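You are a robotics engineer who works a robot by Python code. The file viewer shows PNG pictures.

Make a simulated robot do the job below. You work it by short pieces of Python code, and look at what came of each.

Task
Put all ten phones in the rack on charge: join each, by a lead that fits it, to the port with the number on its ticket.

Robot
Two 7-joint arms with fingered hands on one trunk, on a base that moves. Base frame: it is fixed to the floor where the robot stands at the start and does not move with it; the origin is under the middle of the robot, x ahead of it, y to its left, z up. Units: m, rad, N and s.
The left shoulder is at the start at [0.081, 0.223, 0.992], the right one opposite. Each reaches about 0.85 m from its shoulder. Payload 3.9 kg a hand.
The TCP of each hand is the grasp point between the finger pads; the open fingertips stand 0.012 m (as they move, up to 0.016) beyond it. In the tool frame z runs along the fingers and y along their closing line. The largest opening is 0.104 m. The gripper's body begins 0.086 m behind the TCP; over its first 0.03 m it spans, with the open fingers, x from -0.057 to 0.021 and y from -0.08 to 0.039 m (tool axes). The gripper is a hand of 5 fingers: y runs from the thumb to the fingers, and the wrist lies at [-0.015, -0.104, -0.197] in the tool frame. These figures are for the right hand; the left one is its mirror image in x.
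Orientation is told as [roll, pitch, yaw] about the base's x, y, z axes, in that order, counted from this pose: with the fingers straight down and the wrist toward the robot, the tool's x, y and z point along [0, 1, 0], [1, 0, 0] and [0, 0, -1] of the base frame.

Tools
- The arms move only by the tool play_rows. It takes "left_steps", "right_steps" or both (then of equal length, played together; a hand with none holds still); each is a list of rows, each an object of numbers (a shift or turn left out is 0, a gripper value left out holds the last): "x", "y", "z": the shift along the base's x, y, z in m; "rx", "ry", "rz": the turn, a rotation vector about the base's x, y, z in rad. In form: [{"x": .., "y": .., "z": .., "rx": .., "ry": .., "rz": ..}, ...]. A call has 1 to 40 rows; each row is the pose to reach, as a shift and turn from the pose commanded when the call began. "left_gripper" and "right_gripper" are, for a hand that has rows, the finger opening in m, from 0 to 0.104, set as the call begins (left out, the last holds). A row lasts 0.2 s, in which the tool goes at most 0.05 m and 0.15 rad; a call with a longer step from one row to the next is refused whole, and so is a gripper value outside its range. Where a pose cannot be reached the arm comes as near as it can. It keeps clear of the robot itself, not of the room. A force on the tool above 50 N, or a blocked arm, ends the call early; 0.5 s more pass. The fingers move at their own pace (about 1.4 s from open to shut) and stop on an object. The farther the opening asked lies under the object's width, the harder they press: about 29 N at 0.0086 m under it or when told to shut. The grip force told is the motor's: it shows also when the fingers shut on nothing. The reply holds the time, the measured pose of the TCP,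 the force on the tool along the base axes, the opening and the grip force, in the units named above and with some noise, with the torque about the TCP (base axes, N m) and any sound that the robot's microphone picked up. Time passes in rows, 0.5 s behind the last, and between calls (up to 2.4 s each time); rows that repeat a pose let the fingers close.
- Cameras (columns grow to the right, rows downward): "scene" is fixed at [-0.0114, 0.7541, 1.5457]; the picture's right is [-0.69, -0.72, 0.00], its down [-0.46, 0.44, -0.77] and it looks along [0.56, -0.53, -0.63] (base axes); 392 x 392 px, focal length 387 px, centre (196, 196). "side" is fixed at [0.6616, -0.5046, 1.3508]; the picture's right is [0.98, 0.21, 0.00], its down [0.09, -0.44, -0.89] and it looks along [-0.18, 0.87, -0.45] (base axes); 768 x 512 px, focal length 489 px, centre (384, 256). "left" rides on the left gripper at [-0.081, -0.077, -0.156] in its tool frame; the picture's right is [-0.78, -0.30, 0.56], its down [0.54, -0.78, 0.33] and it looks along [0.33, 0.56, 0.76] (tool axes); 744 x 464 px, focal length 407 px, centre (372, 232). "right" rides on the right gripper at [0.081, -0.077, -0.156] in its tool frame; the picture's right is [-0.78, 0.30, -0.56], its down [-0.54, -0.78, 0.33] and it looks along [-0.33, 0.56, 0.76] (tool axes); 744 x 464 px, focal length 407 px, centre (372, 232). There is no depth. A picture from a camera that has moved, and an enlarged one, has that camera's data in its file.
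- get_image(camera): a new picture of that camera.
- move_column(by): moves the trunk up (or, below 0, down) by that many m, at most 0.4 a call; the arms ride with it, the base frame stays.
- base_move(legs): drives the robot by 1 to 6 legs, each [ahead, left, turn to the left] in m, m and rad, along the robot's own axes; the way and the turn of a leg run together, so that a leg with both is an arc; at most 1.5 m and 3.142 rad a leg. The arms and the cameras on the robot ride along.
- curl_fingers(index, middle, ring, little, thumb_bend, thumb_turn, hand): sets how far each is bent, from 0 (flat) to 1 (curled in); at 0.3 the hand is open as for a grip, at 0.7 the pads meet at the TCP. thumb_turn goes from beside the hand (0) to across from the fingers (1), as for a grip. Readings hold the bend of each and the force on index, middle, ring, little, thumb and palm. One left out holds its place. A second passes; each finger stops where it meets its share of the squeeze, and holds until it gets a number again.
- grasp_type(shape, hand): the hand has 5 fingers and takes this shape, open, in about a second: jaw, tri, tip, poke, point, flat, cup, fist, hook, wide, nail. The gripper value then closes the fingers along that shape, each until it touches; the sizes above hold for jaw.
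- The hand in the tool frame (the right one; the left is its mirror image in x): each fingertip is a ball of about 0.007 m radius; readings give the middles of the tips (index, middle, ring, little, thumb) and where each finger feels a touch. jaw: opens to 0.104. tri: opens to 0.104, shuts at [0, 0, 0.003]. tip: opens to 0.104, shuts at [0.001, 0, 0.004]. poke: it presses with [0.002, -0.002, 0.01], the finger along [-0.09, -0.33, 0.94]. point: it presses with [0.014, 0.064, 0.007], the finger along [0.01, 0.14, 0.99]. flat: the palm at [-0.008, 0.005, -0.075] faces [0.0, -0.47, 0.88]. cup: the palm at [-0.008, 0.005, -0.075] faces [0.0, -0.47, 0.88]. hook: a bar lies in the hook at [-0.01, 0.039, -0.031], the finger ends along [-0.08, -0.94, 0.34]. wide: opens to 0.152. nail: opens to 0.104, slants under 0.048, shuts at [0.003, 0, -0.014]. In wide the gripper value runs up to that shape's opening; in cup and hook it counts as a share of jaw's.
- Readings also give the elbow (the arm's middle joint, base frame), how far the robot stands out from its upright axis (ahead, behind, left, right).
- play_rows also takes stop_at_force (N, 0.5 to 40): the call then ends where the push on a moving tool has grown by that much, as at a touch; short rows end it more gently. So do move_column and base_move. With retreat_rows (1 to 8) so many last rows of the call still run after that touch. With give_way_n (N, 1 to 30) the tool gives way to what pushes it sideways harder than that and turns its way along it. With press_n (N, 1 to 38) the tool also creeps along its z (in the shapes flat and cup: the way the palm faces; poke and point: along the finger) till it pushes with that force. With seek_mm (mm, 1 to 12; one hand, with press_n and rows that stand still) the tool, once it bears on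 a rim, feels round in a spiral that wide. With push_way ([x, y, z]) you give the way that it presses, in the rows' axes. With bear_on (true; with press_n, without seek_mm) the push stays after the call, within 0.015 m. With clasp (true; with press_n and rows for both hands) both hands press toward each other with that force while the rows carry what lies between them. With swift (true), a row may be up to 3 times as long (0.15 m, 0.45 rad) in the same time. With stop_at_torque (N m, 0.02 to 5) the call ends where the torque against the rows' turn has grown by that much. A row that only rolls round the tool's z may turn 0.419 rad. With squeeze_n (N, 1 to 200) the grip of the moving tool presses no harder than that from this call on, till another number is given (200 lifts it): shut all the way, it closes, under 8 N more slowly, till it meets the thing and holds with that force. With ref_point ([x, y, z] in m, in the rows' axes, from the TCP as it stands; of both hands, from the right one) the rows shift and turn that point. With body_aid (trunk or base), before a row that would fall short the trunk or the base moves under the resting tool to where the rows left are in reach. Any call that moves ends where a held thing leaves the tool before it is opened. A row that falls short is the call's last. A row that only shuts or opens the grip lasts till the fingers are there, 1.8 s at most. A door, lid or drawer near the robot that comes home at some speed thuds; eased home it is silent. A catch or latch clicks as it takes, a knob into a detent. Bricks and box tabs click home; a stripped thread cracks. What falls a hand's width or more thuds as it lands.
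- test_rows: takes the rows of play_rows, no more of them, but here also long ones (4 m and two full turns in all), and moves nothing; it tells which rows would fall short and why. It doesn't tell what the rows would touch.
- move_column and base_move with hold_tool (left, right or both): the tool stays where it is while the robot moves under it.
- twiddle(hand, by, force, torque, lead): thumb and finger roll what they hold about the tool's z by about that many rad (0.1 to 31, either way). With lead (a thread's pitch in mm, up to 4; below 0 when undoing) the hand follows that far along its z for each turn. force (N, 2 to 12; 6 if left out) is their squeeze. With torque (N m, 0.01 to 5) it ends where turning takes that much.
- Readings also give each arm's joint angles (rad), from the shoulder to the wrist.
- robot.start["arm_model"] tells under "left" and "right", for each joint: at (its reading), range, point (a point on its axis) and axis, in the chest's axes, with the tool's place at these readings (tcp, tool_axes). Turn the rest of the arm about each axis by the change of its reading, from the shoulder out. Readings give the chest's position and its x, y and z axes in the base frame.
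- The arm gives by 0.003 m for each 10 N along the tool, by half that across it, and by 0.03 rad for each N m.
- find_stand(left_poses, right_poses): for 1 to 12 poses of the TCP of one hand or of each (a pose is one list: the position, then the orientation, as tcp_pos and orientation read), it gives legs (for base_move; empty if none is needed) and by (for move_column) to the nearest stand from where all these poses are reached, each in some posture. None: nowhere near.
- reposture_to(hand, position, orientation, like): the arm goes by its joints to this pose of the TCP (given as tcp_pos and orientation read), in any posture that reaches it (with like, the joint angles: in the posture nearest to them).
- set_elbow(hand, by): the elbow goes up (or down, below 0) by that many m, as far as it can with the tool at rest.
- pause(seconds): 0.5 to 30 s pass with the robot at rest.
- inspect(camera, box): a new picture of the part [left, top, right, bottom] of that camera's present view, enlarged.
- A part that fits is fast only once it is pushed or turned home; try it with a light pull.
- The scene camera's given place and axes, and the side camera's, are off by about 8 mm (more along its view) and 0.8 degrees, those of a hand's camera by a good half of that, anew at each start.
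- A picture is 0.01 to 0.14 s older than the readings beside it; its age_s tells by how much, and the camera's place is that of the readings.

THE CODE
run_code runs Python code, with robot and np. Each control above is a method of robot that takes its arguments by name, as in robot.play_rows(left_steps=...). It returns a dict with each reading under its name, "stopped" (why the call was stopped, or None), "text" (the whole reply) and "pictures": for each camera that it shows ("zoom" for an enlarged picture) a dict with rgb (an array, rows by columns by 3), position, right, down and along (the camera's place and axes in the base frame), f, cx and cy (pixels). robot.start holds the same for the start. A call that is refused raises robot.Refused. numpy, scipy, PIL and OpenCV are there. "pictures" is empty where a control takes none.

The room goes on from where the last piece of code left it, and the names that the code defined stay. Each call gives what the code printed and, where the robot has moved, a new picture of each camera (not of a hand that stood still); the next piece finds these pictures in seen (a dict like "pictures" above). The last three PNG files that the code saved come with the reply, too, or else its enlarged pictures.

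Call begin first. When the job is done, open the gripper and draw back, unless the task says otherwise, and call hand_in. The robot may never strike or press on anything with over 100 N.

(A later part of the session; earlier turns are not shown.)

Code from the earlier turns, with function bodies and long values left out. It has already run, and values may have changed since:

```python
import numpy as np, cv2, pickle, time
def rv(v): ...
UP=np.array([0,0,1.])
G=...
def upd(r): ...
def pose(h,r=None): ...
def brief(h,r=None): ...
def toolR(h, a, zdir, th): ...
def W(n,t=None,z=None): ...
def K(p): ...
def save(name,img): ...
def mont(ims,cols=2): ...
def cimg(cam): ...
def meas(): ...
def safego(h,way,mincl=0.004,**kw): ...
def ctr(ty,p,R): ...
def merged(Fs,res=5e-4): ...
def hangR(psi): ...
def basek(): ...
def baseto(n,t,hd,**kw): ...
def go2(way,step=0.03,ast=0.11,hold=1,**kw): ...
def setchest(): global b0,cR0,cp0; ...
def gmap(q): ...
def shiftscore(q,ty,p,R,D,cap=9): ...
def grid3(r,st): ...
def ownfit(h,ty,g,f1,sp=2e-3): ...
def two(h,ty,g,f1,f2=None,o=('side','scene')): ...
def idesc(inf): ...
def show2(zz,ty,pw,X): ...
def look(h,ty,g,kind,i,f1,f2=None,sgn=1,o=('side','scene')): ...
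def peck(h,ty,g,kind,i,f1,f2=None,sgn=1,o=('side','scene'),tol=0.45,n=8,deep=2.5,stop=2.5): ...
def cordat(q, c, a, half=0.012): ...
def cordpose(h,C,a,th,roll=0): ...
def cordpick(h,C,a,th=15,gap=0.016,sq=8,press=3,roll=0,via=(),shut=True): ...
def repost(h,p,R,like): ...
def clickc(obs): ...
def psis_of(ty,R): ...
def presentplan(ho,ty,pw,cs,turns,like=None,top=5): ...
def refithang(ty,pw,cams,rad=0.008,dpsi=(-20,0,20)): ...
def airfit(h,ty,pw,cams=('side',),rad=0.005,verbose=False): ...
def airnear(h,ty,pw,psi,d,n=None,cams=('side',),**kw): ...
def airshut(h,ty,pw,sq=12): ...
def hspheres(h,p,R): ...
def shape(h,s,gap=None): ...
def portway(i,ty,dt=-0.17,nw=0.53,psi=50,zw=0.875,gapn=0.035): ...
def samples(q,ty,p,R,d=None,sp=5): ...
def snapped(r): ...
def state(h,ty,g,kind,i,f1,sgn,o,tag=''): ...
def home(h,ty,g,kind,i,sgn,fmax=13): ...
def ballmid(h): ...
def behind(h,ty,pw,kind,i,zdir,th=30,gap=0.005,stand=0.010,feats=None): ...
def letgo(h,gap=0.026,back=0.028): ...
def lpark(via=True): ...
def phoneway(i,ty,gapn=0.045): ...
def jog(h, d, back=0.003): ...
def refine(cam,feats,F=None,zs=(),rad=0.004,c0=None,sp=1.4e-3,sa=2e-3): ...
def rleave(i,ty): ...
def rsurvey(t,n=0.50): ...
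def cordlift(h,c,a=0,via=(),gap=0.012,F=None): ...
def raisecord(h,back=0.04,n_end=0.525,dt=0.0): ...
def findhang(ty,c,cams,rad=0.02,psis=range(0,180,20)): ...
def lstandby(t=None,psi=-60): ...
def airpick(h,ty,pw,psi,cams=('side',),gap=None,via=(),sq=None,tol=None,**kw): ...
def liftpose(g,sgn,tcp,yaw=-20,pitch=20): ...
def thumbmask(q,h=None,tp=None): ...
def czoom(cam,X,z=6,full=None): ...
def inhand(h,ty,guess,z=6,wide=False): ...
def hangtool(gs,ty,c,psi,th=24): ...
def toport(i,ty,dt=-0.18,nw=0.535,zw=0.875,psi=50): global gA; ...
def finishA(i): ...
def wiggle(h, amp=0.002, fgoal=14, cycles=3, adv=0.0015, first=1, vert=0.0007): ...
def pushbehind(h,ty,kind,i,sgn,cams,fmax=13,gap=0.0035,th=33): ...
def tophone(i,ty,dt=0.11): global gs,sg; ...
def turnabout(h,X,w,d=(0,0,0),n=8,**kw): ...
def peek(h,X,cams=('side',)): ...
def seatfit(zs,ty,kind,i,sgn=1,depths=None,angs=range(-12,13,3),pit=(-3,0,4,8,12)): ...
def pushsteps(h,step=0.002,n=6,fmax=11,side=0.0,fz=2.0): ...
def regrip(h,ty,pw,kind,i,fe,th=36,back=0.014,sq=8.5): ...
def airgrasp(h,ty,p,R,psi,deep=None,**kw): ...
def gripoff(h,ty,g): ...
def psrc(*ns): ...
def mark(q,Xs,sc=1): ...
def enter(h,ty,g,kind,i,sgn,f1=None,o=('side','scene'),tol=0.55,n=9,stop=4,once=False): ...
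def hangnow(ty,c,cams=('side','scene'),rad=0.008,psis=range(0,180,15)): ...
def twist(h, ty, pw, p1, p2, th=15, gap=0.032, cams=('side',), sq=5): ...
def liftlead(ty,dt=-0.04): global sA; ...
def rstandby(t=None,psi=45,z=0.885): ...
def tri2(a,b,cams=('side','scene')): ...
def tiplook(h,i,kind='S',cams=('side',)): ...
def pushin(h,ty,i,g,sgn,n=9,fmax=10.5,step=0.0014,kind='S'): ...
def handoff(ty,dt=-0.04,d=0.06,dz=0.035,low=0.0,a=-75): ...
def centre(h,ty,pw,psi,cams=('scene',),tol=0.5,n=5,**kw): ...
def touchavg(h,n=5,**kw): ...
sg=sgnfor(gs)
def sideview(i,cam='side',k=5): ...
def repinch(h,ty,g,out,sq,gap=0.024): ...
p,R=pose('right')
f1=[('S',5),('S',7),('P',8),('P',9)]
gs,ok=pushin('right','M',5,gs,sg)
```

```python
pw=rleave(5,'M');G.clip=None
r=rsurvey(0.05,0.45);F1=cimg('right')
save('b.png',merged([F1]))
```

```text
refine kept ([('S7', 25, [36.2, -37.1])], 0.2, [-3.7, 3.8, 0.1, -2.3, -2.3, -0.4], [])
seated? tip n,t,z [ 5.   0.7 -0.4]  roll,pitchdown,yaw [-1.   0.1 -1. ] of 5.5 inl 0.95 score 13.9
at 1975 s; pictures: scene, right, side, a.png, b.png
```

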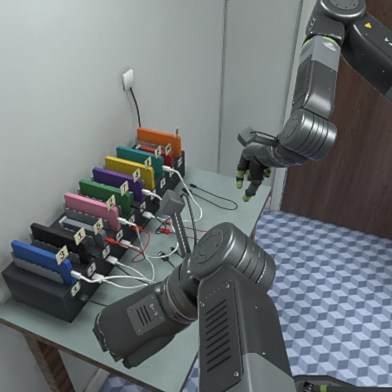

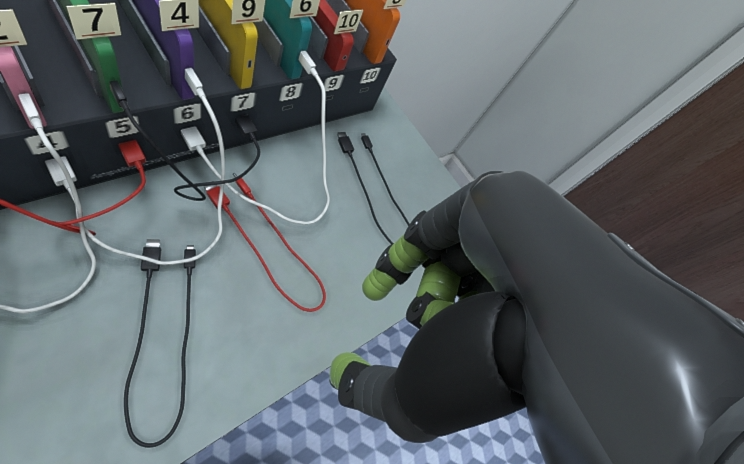

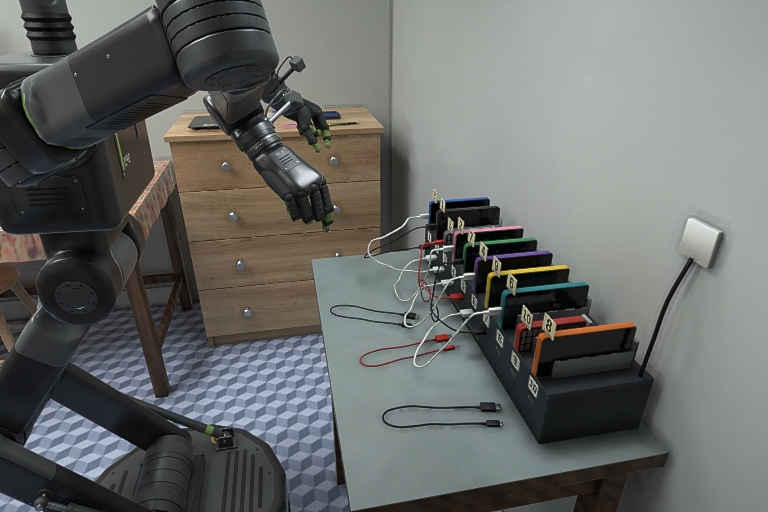

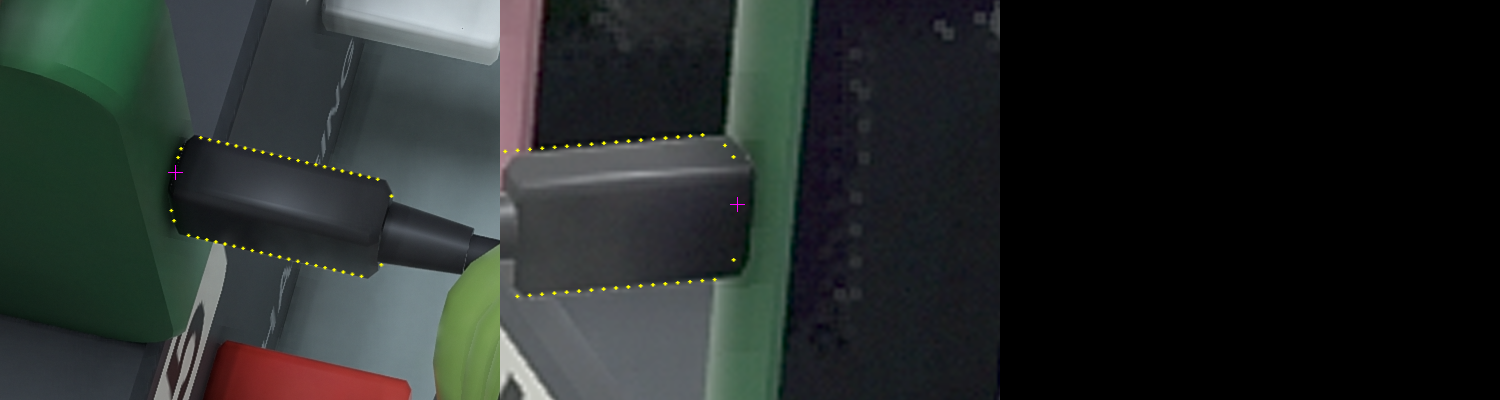

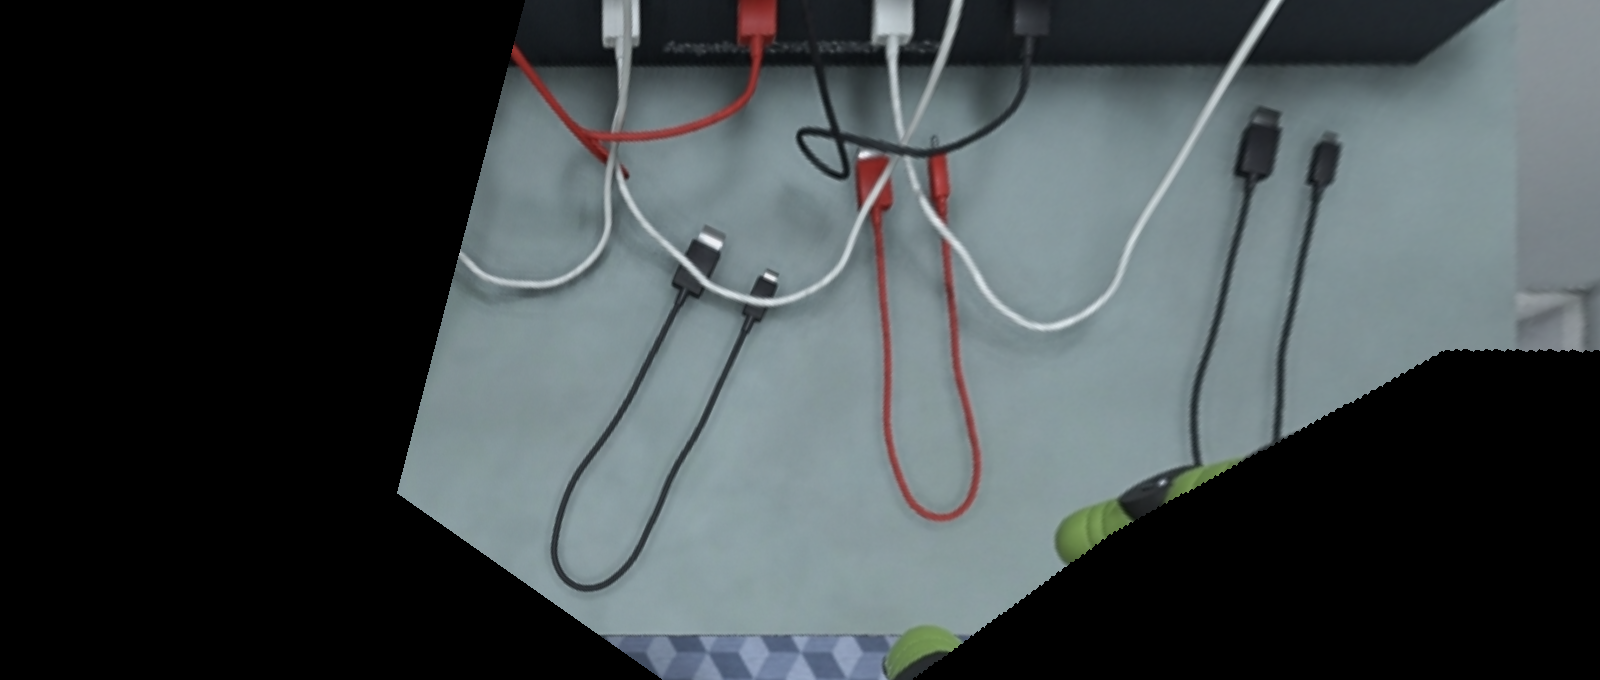

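```python
for n in (0.52,0.53,0.54):
    C,s=cordat(F1,(n,0.157+(0.53-n)*0.55),-25);print(np.round(K(C),4),s)
C,s=cordat(F1,(0.535,0.154),-25)
baseto(0.075,0.25,0)
ok=cordlift('right',K(C)[:2],a=-18,gap=0.012);print(ok,brief('right'))
```

```text
[0.5201 0.1626 0.7807] 140.42224595874166
[0.5305 0.158  0.7807] 139.97379483171747
[0.54   0.1516 0.7807] 130.58411946859638
base [0.074 0.25  0.088] None []
cord [0.5343 0.1514 0.7807] 105
off [ 0.6 -0.4  0.6] [3.5, 0.0, 0.1, 0.0, 0.1, 0.1] [[0.0064, 0.0161, -0.007], None, None, None, None]
lift 0.0001 [0.0, 0.0] None
True right p=[0.4275 0.3512 0.7978] o=[-0.001  0.005 -1.481] F=[-0.8, -0.5, -0.7] gap=0.0001 grip=5.1 ff=[0.0, 0.0, 0.0, 0.1, 0.0, 0.0] q=[1.435, 0.045, -2.079, 1.131, -1.583, 1.676, -0.133] stop=None
at 1991 s; pictures: scene, right, left, side, a.png
```

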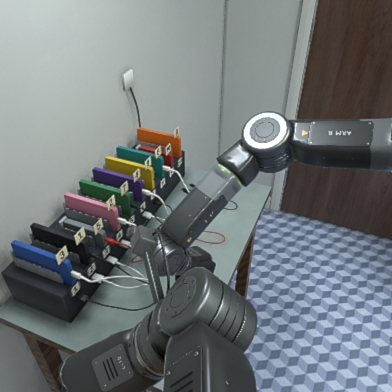

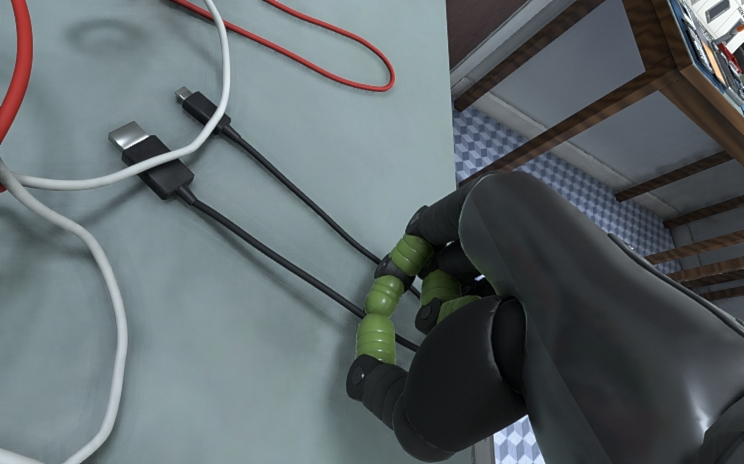

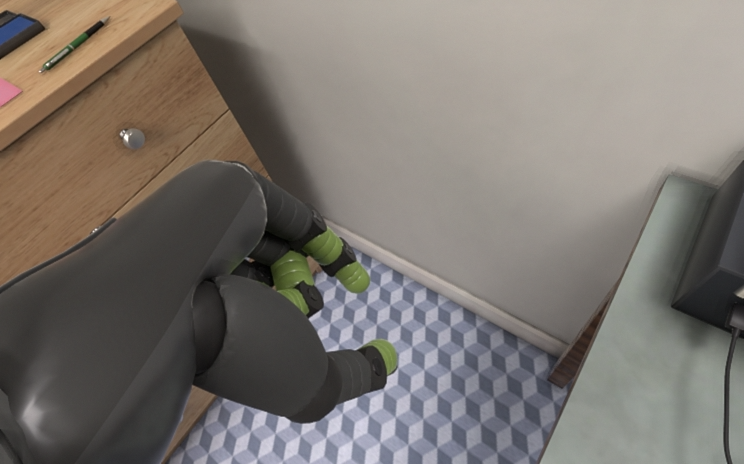

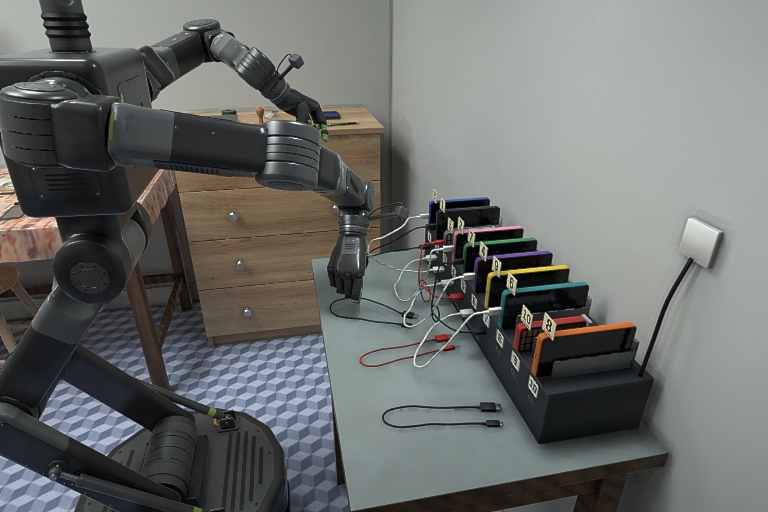

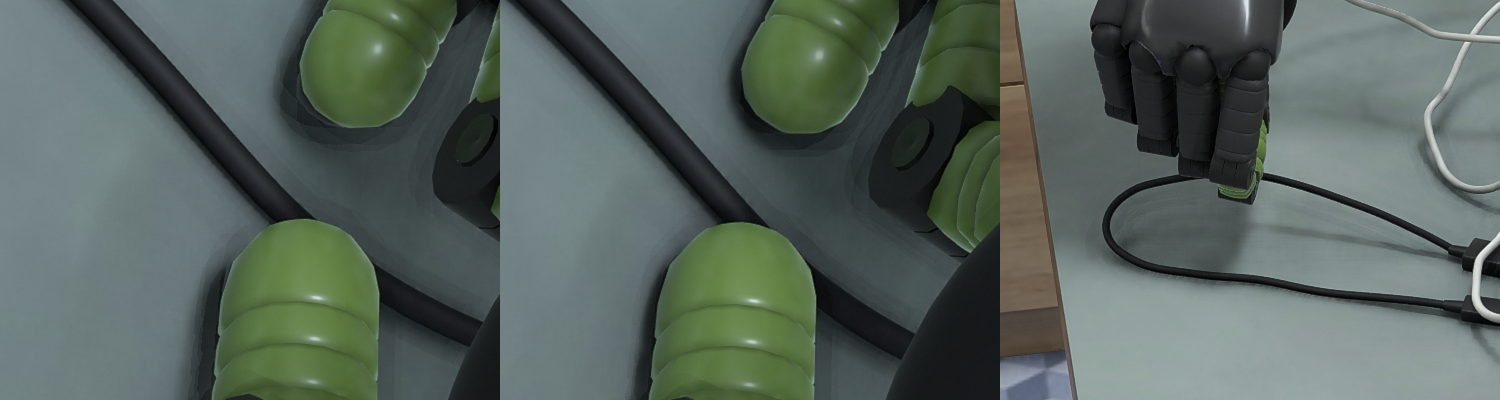

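```python
r=raisecord('right',back=0.045,n_end=0.49,dt=0.025);p,R=pose('right');r=safego('right',[(p+UP*0.035,R)],step=0.008,hold=2)
save('b.png',czoom('side',W(0.53,0.17,0.88),z=2.6)['rgb'])
bt=basek()[1]
r=safego('right',[(W(0.50,bt-0.04,1.04),toolR('right',hangR(35),-UP,0))],step=0.012,ast=0.04,hold=1);print(brief('right'))
```

```text
right p=[0.3761 0.3908 1.0412] o=[ 0.002 -0.002 -0.557] F=[0.6, -0.8, 0.2] gap=0.0001 grip=4.8 ff=[0.1, 0.1, 0.0, 0.0, 0.0, 0.0] q=[2.04, 0.129, -1.957, 1.798, -1.571, 1.705, -0.627] stop=None
at 2005 s; pictures: scene, right, side, b.png
```

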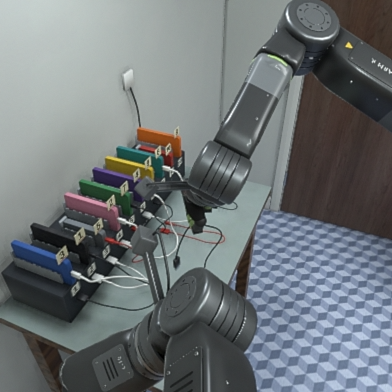

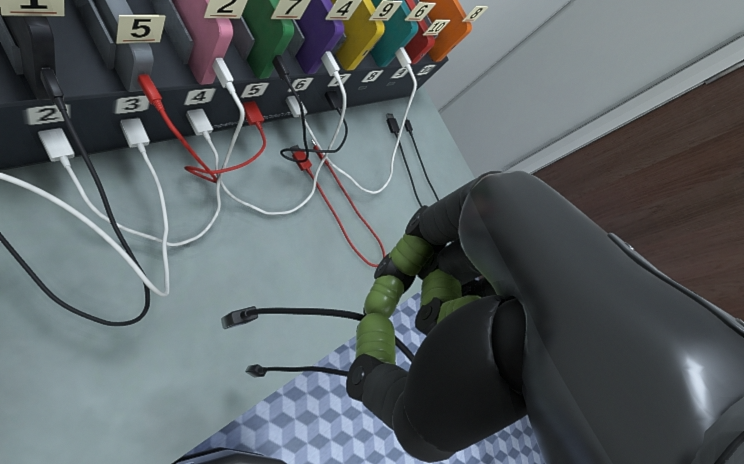

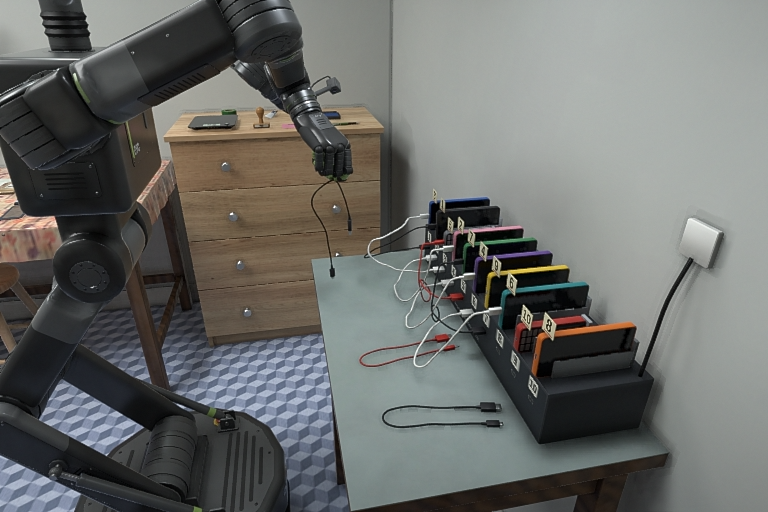

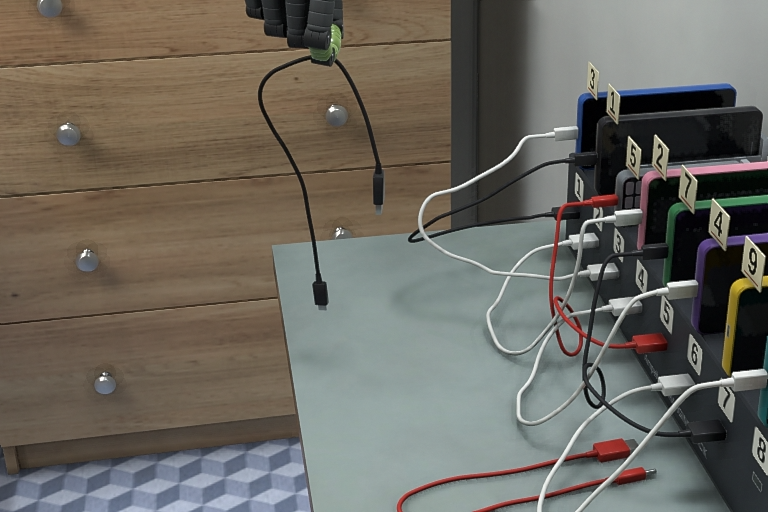

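```python
baseto(0.075,0.09,0)
r=lstandby();print(brief('left'))
bt=basek()[1]
r=safego('right',[(W(0.525,bt-0.01,1.02),toolR('right',hangR(35),-UP,0))],step=0.012,ast=0.04,hold=2);print(brief('right'))
upd(robot.pause(seconds=2))
pw,inf=findhang('A',pose('right')[0]+hangR(35)*0.032-UP*0.105,['side','right']);print(psis_of('A',pw[1]))
```

```text
base [ 0.072  0.096 -0.198] None []
left p=[0.3184 0.5017 0.9698] o=[ 0.905 -0.003 -2.21 ] F=[-0.3, 0.0, -0.7] gap=0.0321 grip=0.1 ff=[0.0, 0.0, 0.0, 0.0, 0.1, 0.0] q=[1.592, 1.166, -1.909, 1.58, -0.454, 1.262, 0.227] stop=None
right p=[0.4489 0.2861 1.02  ] o=[ 0.001 -0.002 -0.557] F=[-0.01, 0.4, -0.25] gap=0.0001 grip=5.3 ff=[0.0, 0.1, 0.1, 0.0, 0.0, 0.0] q=[1.967, 0.014, -1.974, 1.614, -1.599, 1.684, -0.677] stop=None
centre [0.5538 0.1039 0.9229] axis [ 0.01  0.01 -1.  ] psi 88 inl 0.93 score 14.1 [[0.1, -0.0], [-0.0, 0.2]] from guess [ 0.002 -0.     0.008]
[np.float64(-2.3452010663732636)]
at 2018 s; pictures: scene, right, left, side, a.png
```

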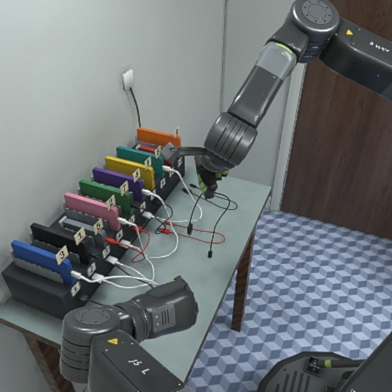

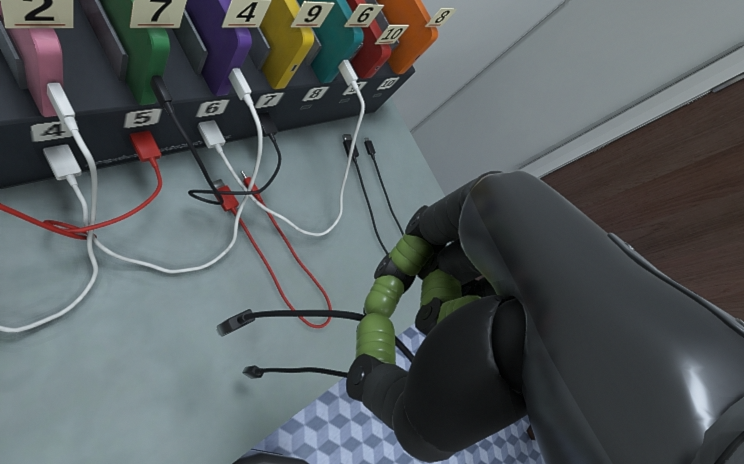

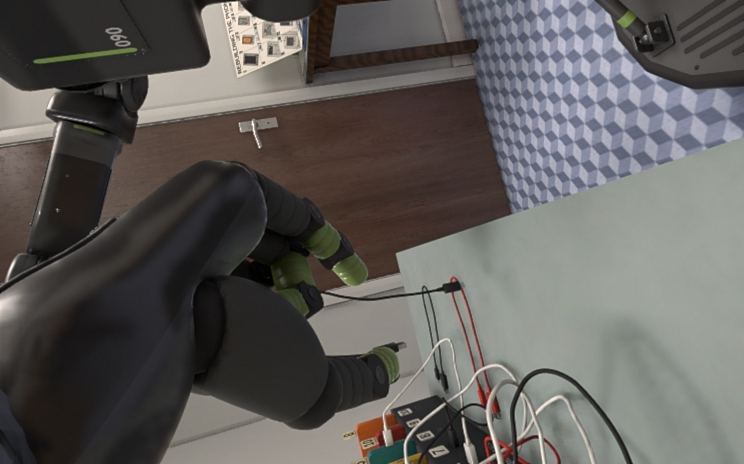

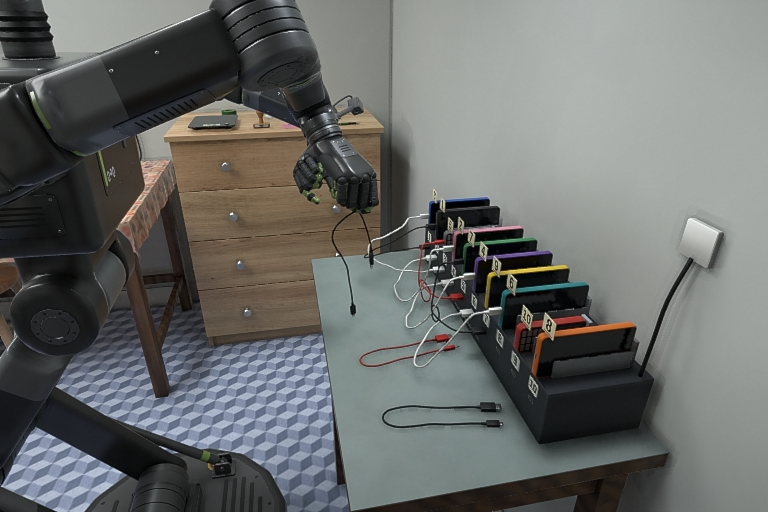

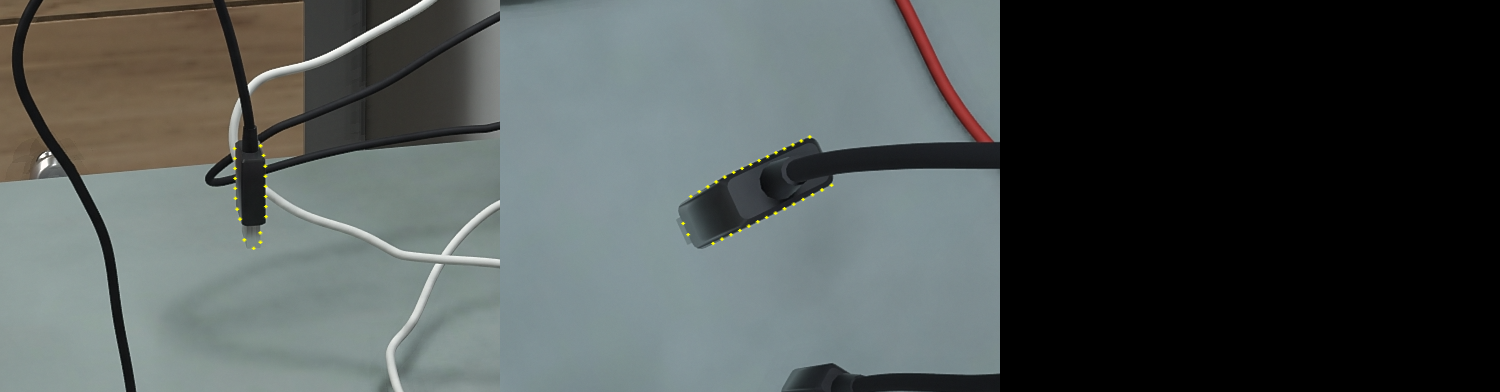

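```python
c=ctr('A',*pw);p,R=pose('right');Rz=rv(UP*np.radians(65));cc=W(0.55,0.11,0.923)
r=safego('right',[(cc+Rz@(p-c),Rz@R)],step=0.01,ast=0.05,hold=2);print(brief('right'))
upd(robot.pause(seconds=2))
G.im=[];pw=hangnow('A',cc,cams=('side','scene','right'),rad=0.01);save('a.png',mont(G.im,4))
```

```text
right p=[0.4791 0.2891 1.0201] o=[0.002 0.001 0.577] F=[-0.05, -0.02, -0.31] gap=0.0001 grip=4.5 ff=[0.0, 0.1, 0.1, 0.0, 0.1, 0.0] q=[1.983, 0.367, -2.009, 1.887, -1.991, 1.059, -1.618] stop=None
centre [0.5478 0.1111 0.9209] axis [-0.  0. -1.] psi 87 inl 0.80 [[-0.2, -0.1], [0.0, 0.1], [6.9, -2.7]] -3.0
at 2025 s; pictures: scene, right, side, a.png
```

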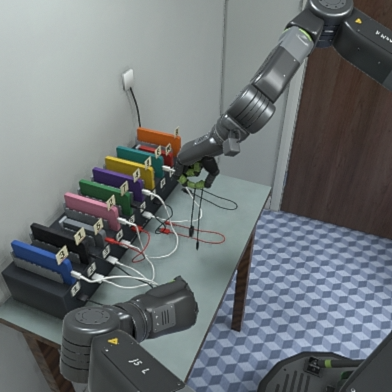

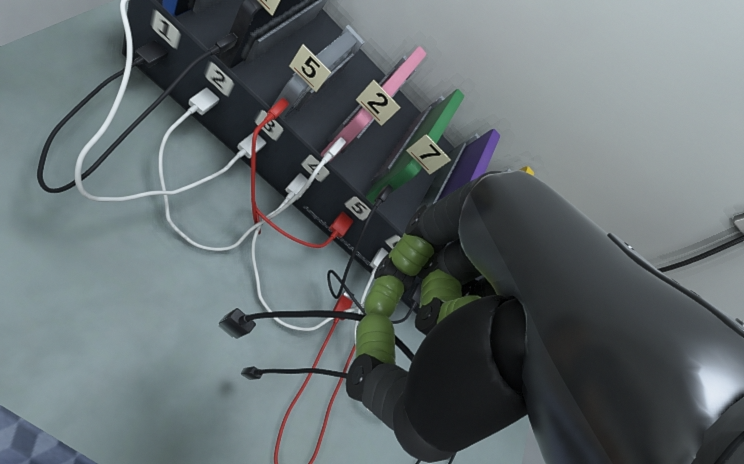

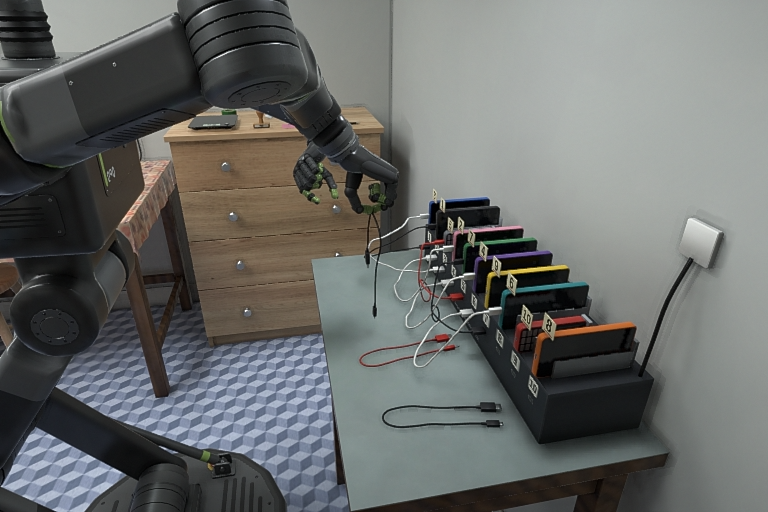

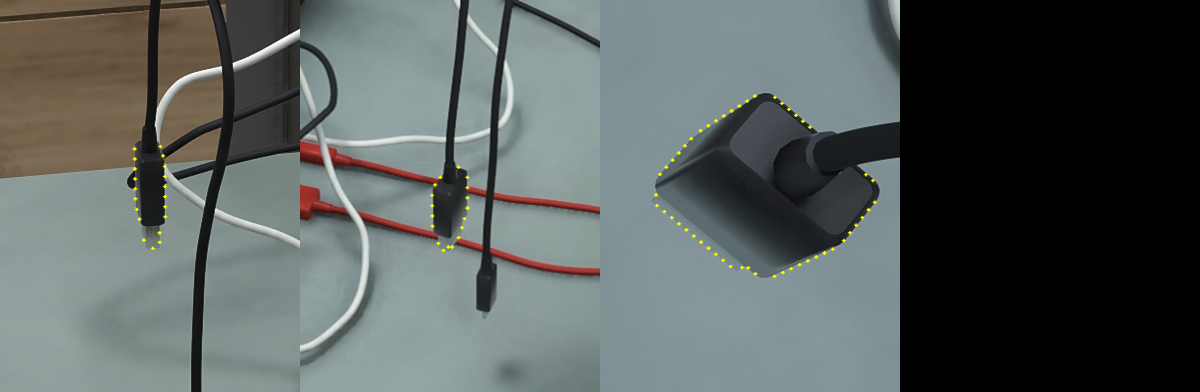

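```python
gA=airpick('left','A',pw,-6,th=37,back=0.0145,cams=('side','right'),deep=-0.0005)
print(gripoff('left','A',gA) if gA is not None else None);print(brief('left'))
```

```text
centre [0.5486 0.1102 0.9206] axis [ 0.  0. -1.] psi 87 inl 0.90 md 0.0 D [-1.2 -0.1 -1. ] to go [41.5  4.1 -1.4] turn 0.4
  centre [0.548  0.1108 0.9217] axis [-0.01 -0.   -1.  ] psi 86 inl 0.64 md 1.0 D [-0.9 -0.6 -0.5] to go [10.8 -2.8  1.5] turn 2.1
  centre [0.5471 0.1111 0.9208] axis [-0.01  0.01 -1.  ] psi 85 inl 0.75 md 0.7 D [-0.1 -1.   0.2] to go [-0.9  0.8 -1.8] turn 0.7
  centre [0.5475 0.1105 0.9192] axis [-0.03  0.01 -1.  ] psi 85 inl 0.72 md -0.1 D [-0.1 -0.5  0.1] to go [0.7 0.4 0.2] turn 1.2
gap 0.007 [6.1, 6.0] [[-0.0003, 0.0066, 0.0037], None, None, None, [-0.0006, -0.0086, 0.004]]
gap 0.0051 [12.2, 0.1, 0.0, 0.0, 12.0, 0.0] [[-0.0009, 0.0095, 0.0047], [0.0005, -0.0144, 0.0029]] [[-0.0013, 0.0072, 0.0044], None, None, None, [0.0, -0.0088, 0.0044]]
c(tool) [-1.7 -1.1  5.3] axis [-0.819 -0.084  0.567] y [ 0.054 -0.996 -0.069] inl 0.68
pinch 14.3 mm behind the front, plug 0.5 mm outward, theta 35, yaw -5
left p=[0.4563 0.3162 0.9272] o=[ 0.908 -0.002 -1.249] F=[-0.24, -0.2, -0.01] gap=0.0051 grip=11.9 ff=[12.2, 0.1, 0.0, 0.0, 12.0, 0.0] q=[1.634, 0.597, -2.162, 2.053, -0.084, -0.578, 0.613] stop=None
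at 2036 s; pictures: scene, left, side, a.png
```

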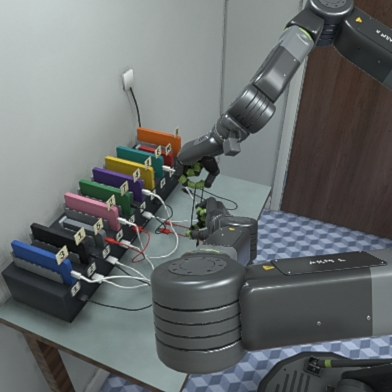

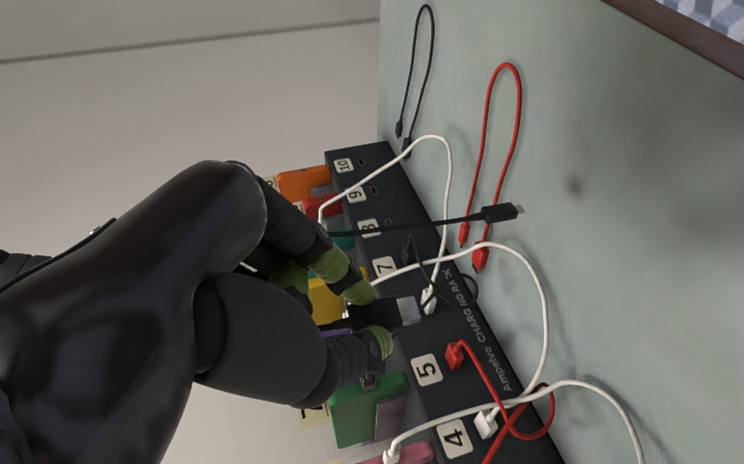

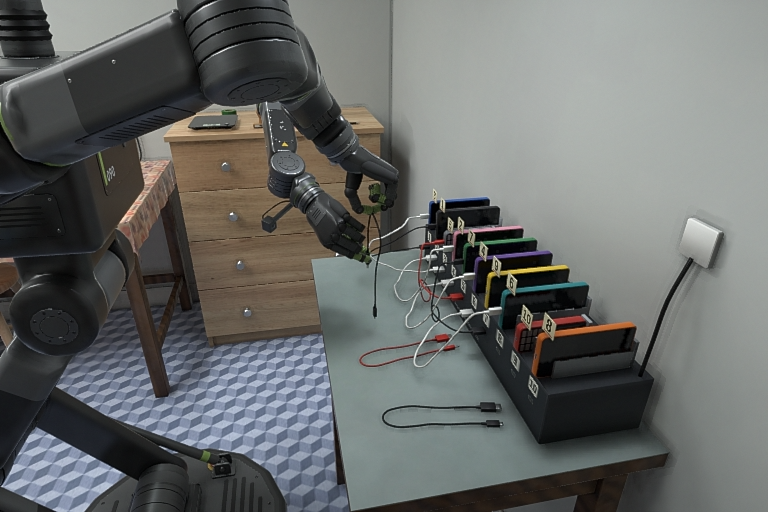

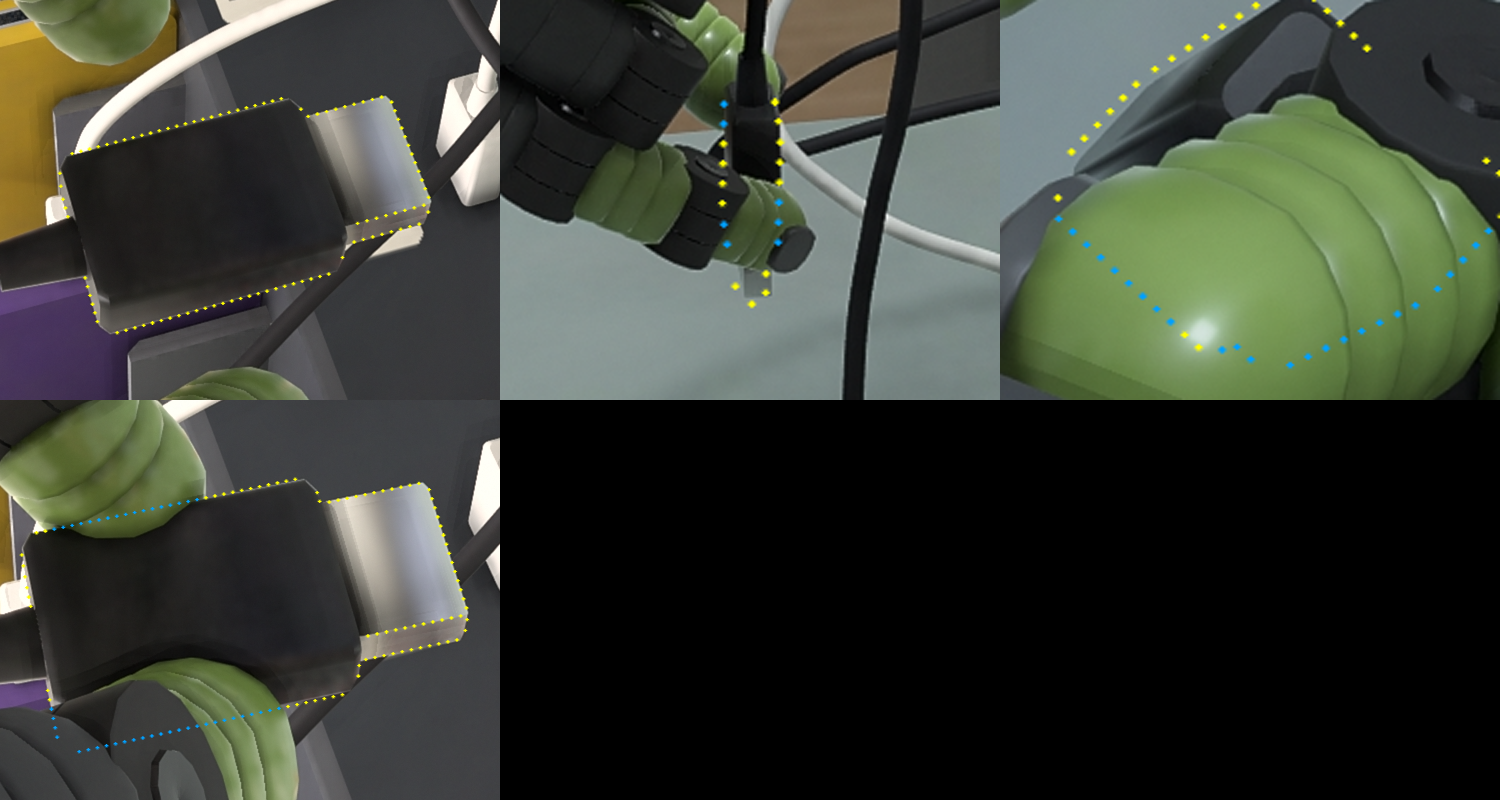

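```python
gA=repinch('left','A',gA,-0.0016,12)
```

```text
before pinch 15.1 mm behind the front, plug 0.7 mm outward, theta 35, yaw -6 inl 0.82
gap 0.0114 [5.2, 5.0] [[-0.0004, 0.0064, 0.0027], None, None, None, [0.0002, -0.0102, 0.0038]]
gap 0.0115 [10.5, 0.0, 0.0, 0.1, 10.6, 0.0] [[-0.0007, 0.0107, 0.0046], [0.0, -0.0139, 0.0036]] [[-0.0014, 0.0073, 0.0028], None, None, None, [-0.0015, -0.0086, 0.0028]]
c(tool) [-3.  -0.5  5.6] axis [-0.821 -0.1    0.562] y [ 0.052 -0.994 -0.1  ] inl 0.71
pinch 15.5 mm behind the front, plug -0.1 mm outward, theta 34, yaw -6
at 2046 s; pictures: scene, left, side, a.png
```

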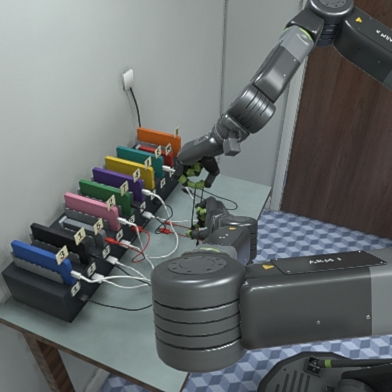

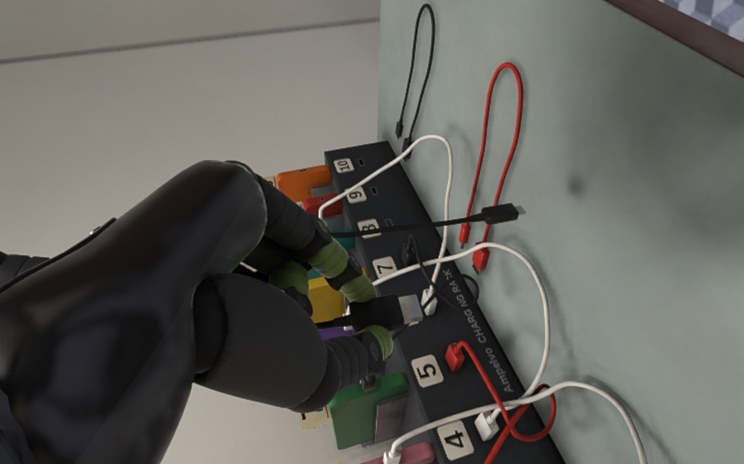

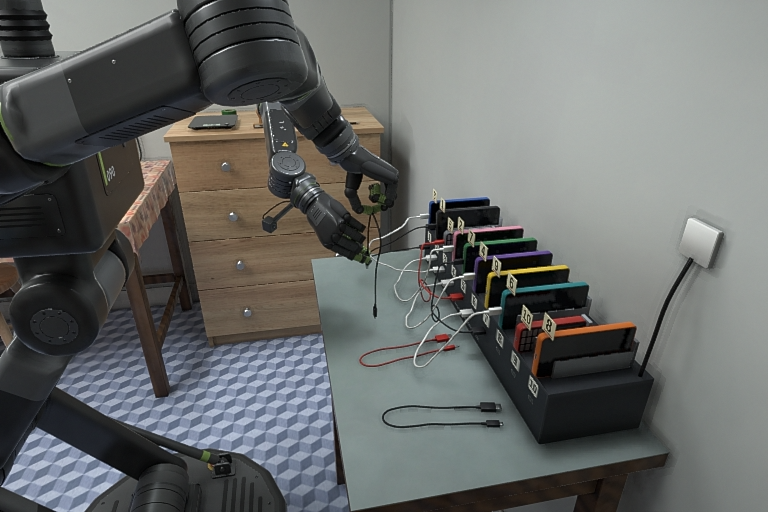

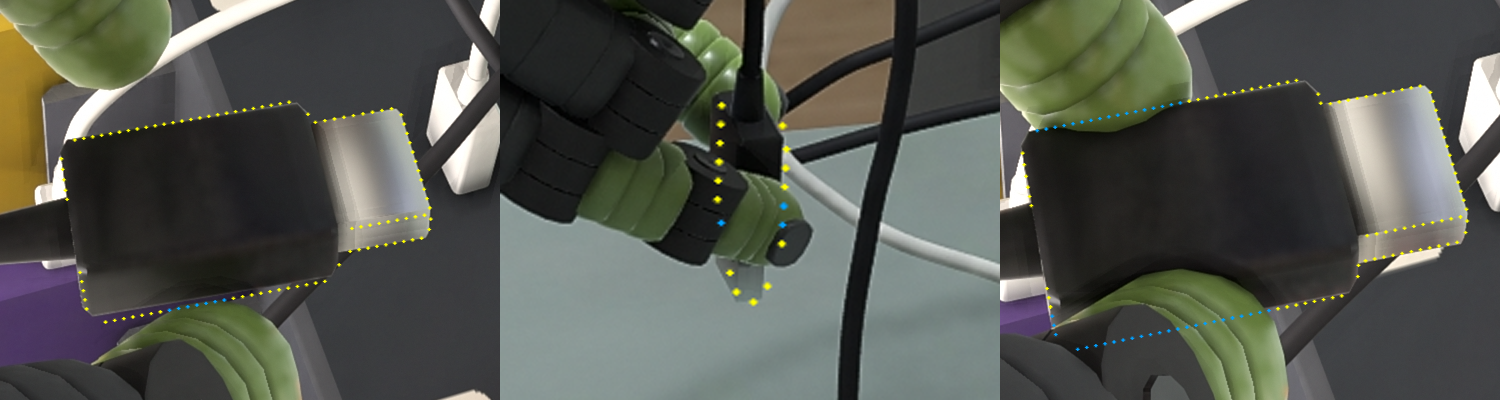

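```python
pl,Rl=pose('left');pr,Rr=pose('right');go2([((pl-UP*0.03,Rl),(pr-UP*0.03,Rr))],step=0.012)
gA=inhand('left','A',gA)[0];print(gripoff('left','A',gA),brief('left'))
pw=handoff('M',d=0.05,dz=0.04,a=-90)
if pw is not None:print(psis_of('M',pw[1]))
```

```text
pinch 15.4 mm behind the front, plug 0.1 mm outward, theta 34, yaw -6 left p=[0.4601 0.3141 0.8959] o=[ 0.908 -0.002 -1.249] F=[1.2, -0.2, -0.7] gap=0.0114 grip=11.7 ff=[10.7, 0.0, 0.1, 0.0, 10.7, 0.0] q=[1.564, 0.579, -2.162, 2.002, -0.168, -0.576, 0.648] stop=None
UNREACH left hand would fall short: row 14 (row 14: joint 6, 7 at its end (1 is at the shoulder); short by 0.006 m and 0.157 rad; another posture of the arm reaches the last pose; with body_aid the robot looks for a place from which the rows are in reach)
left fingertips at the last pose, as now bent (base frame): [[0.513, 0.294, 1.213], [0.459, 0.27, 1.241], [0.445, 0.265, 1.232], [0.435, 0.262, 1.225],
at 2066 s; pictures: scene, right, left, side, 4502_zoom.png
```

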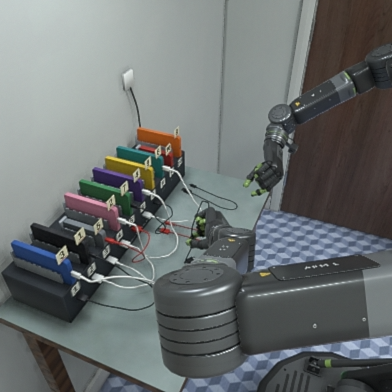

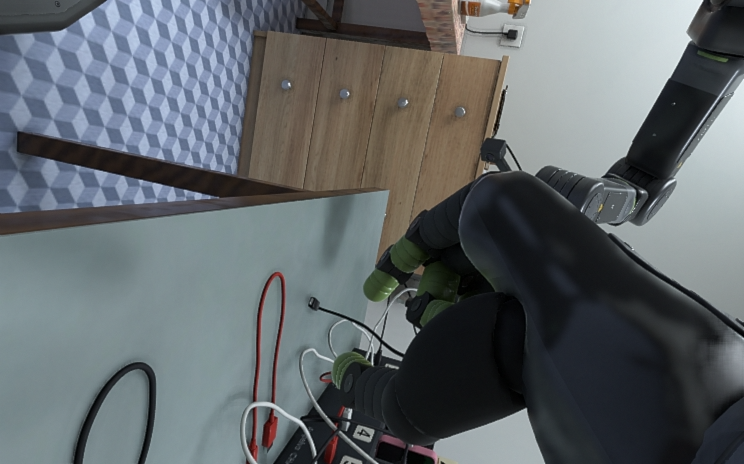

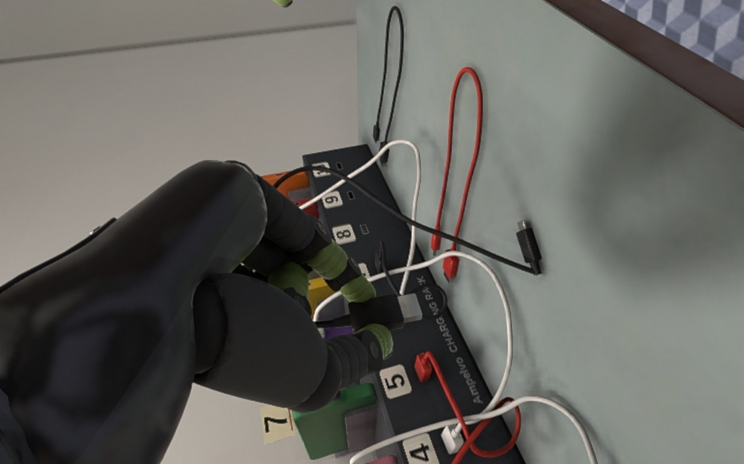

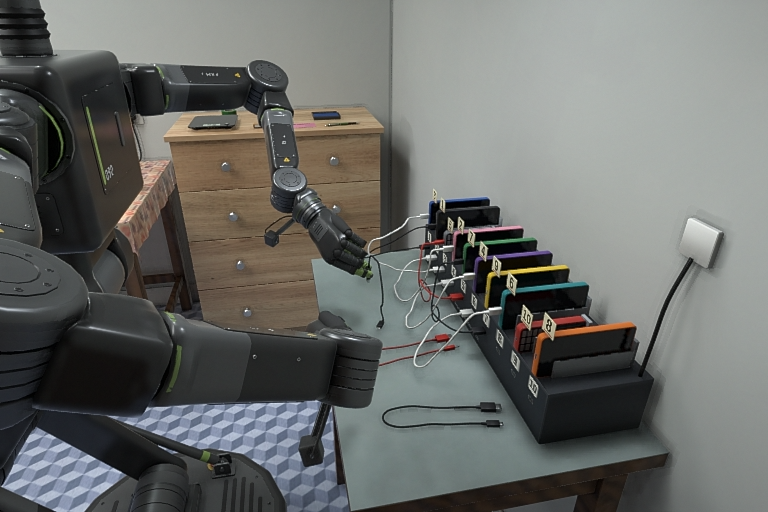

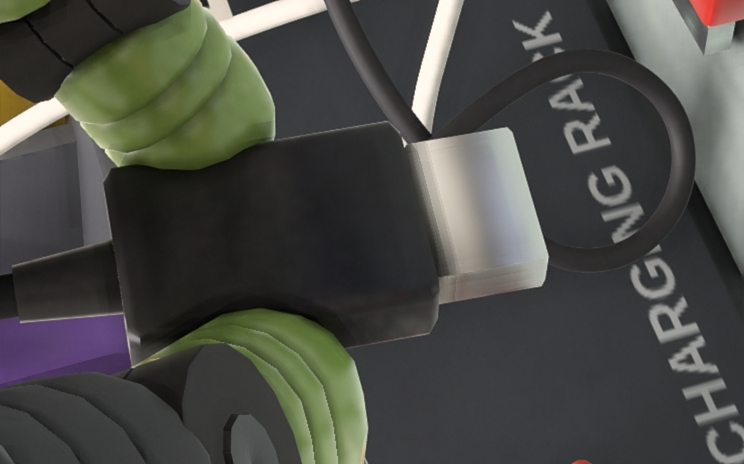

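```python
p,R=pose('left');Rz=rv(UP*np.radians(-52))
r=safego('left',[(p+W(-0.01,0.02,0.03),Rz@R)],step=0.012,ast=0.06,hold=1);print(brief('left'))
if r is not None:
    pw=liftlead('M')
    if pw is not None:print(psis_of('M',pw[1]))
```

```text
left p=[0.442  0.3312 0.9256] o=[ 0.908  0.    -2.149] F=[0.2, -0.8, 0.2] gap=0.0106 grip=11.7 ff=[10.6, 0.0, 0.1, 0.0, 10.5, 0.1] q=[1.503, 0.696, -1.937, 1.555, -0.379, 0.768, 0.346] stop=None
left p=[0.5111 0.2802 1.2146] o=[-0.955 -0.002  1.748] F=[0.01, 0.03, -0.12] gap=0.0108 grip=11.7 ff=[11.2, 0.0, 0.0, 0.1, 11.2, 0.0] q=[2.201, -0.028, -1.85, 1.681, -1.911, 1.817, 0.099] stop=None
centre [0.5618 0.1001 0.9007] axis [-0.03 -0.01 -1.  ] psi 85 inl 0.90 score 14.3 [[-0.2, 0.1], [-0.1, -0.1]] from guess [0.005 0.    0.011]
[np.float64(85.08552365012764), np.float64(-94.91447634987236)]
at 2082 s; pictures: scene, left, side, a.png
```

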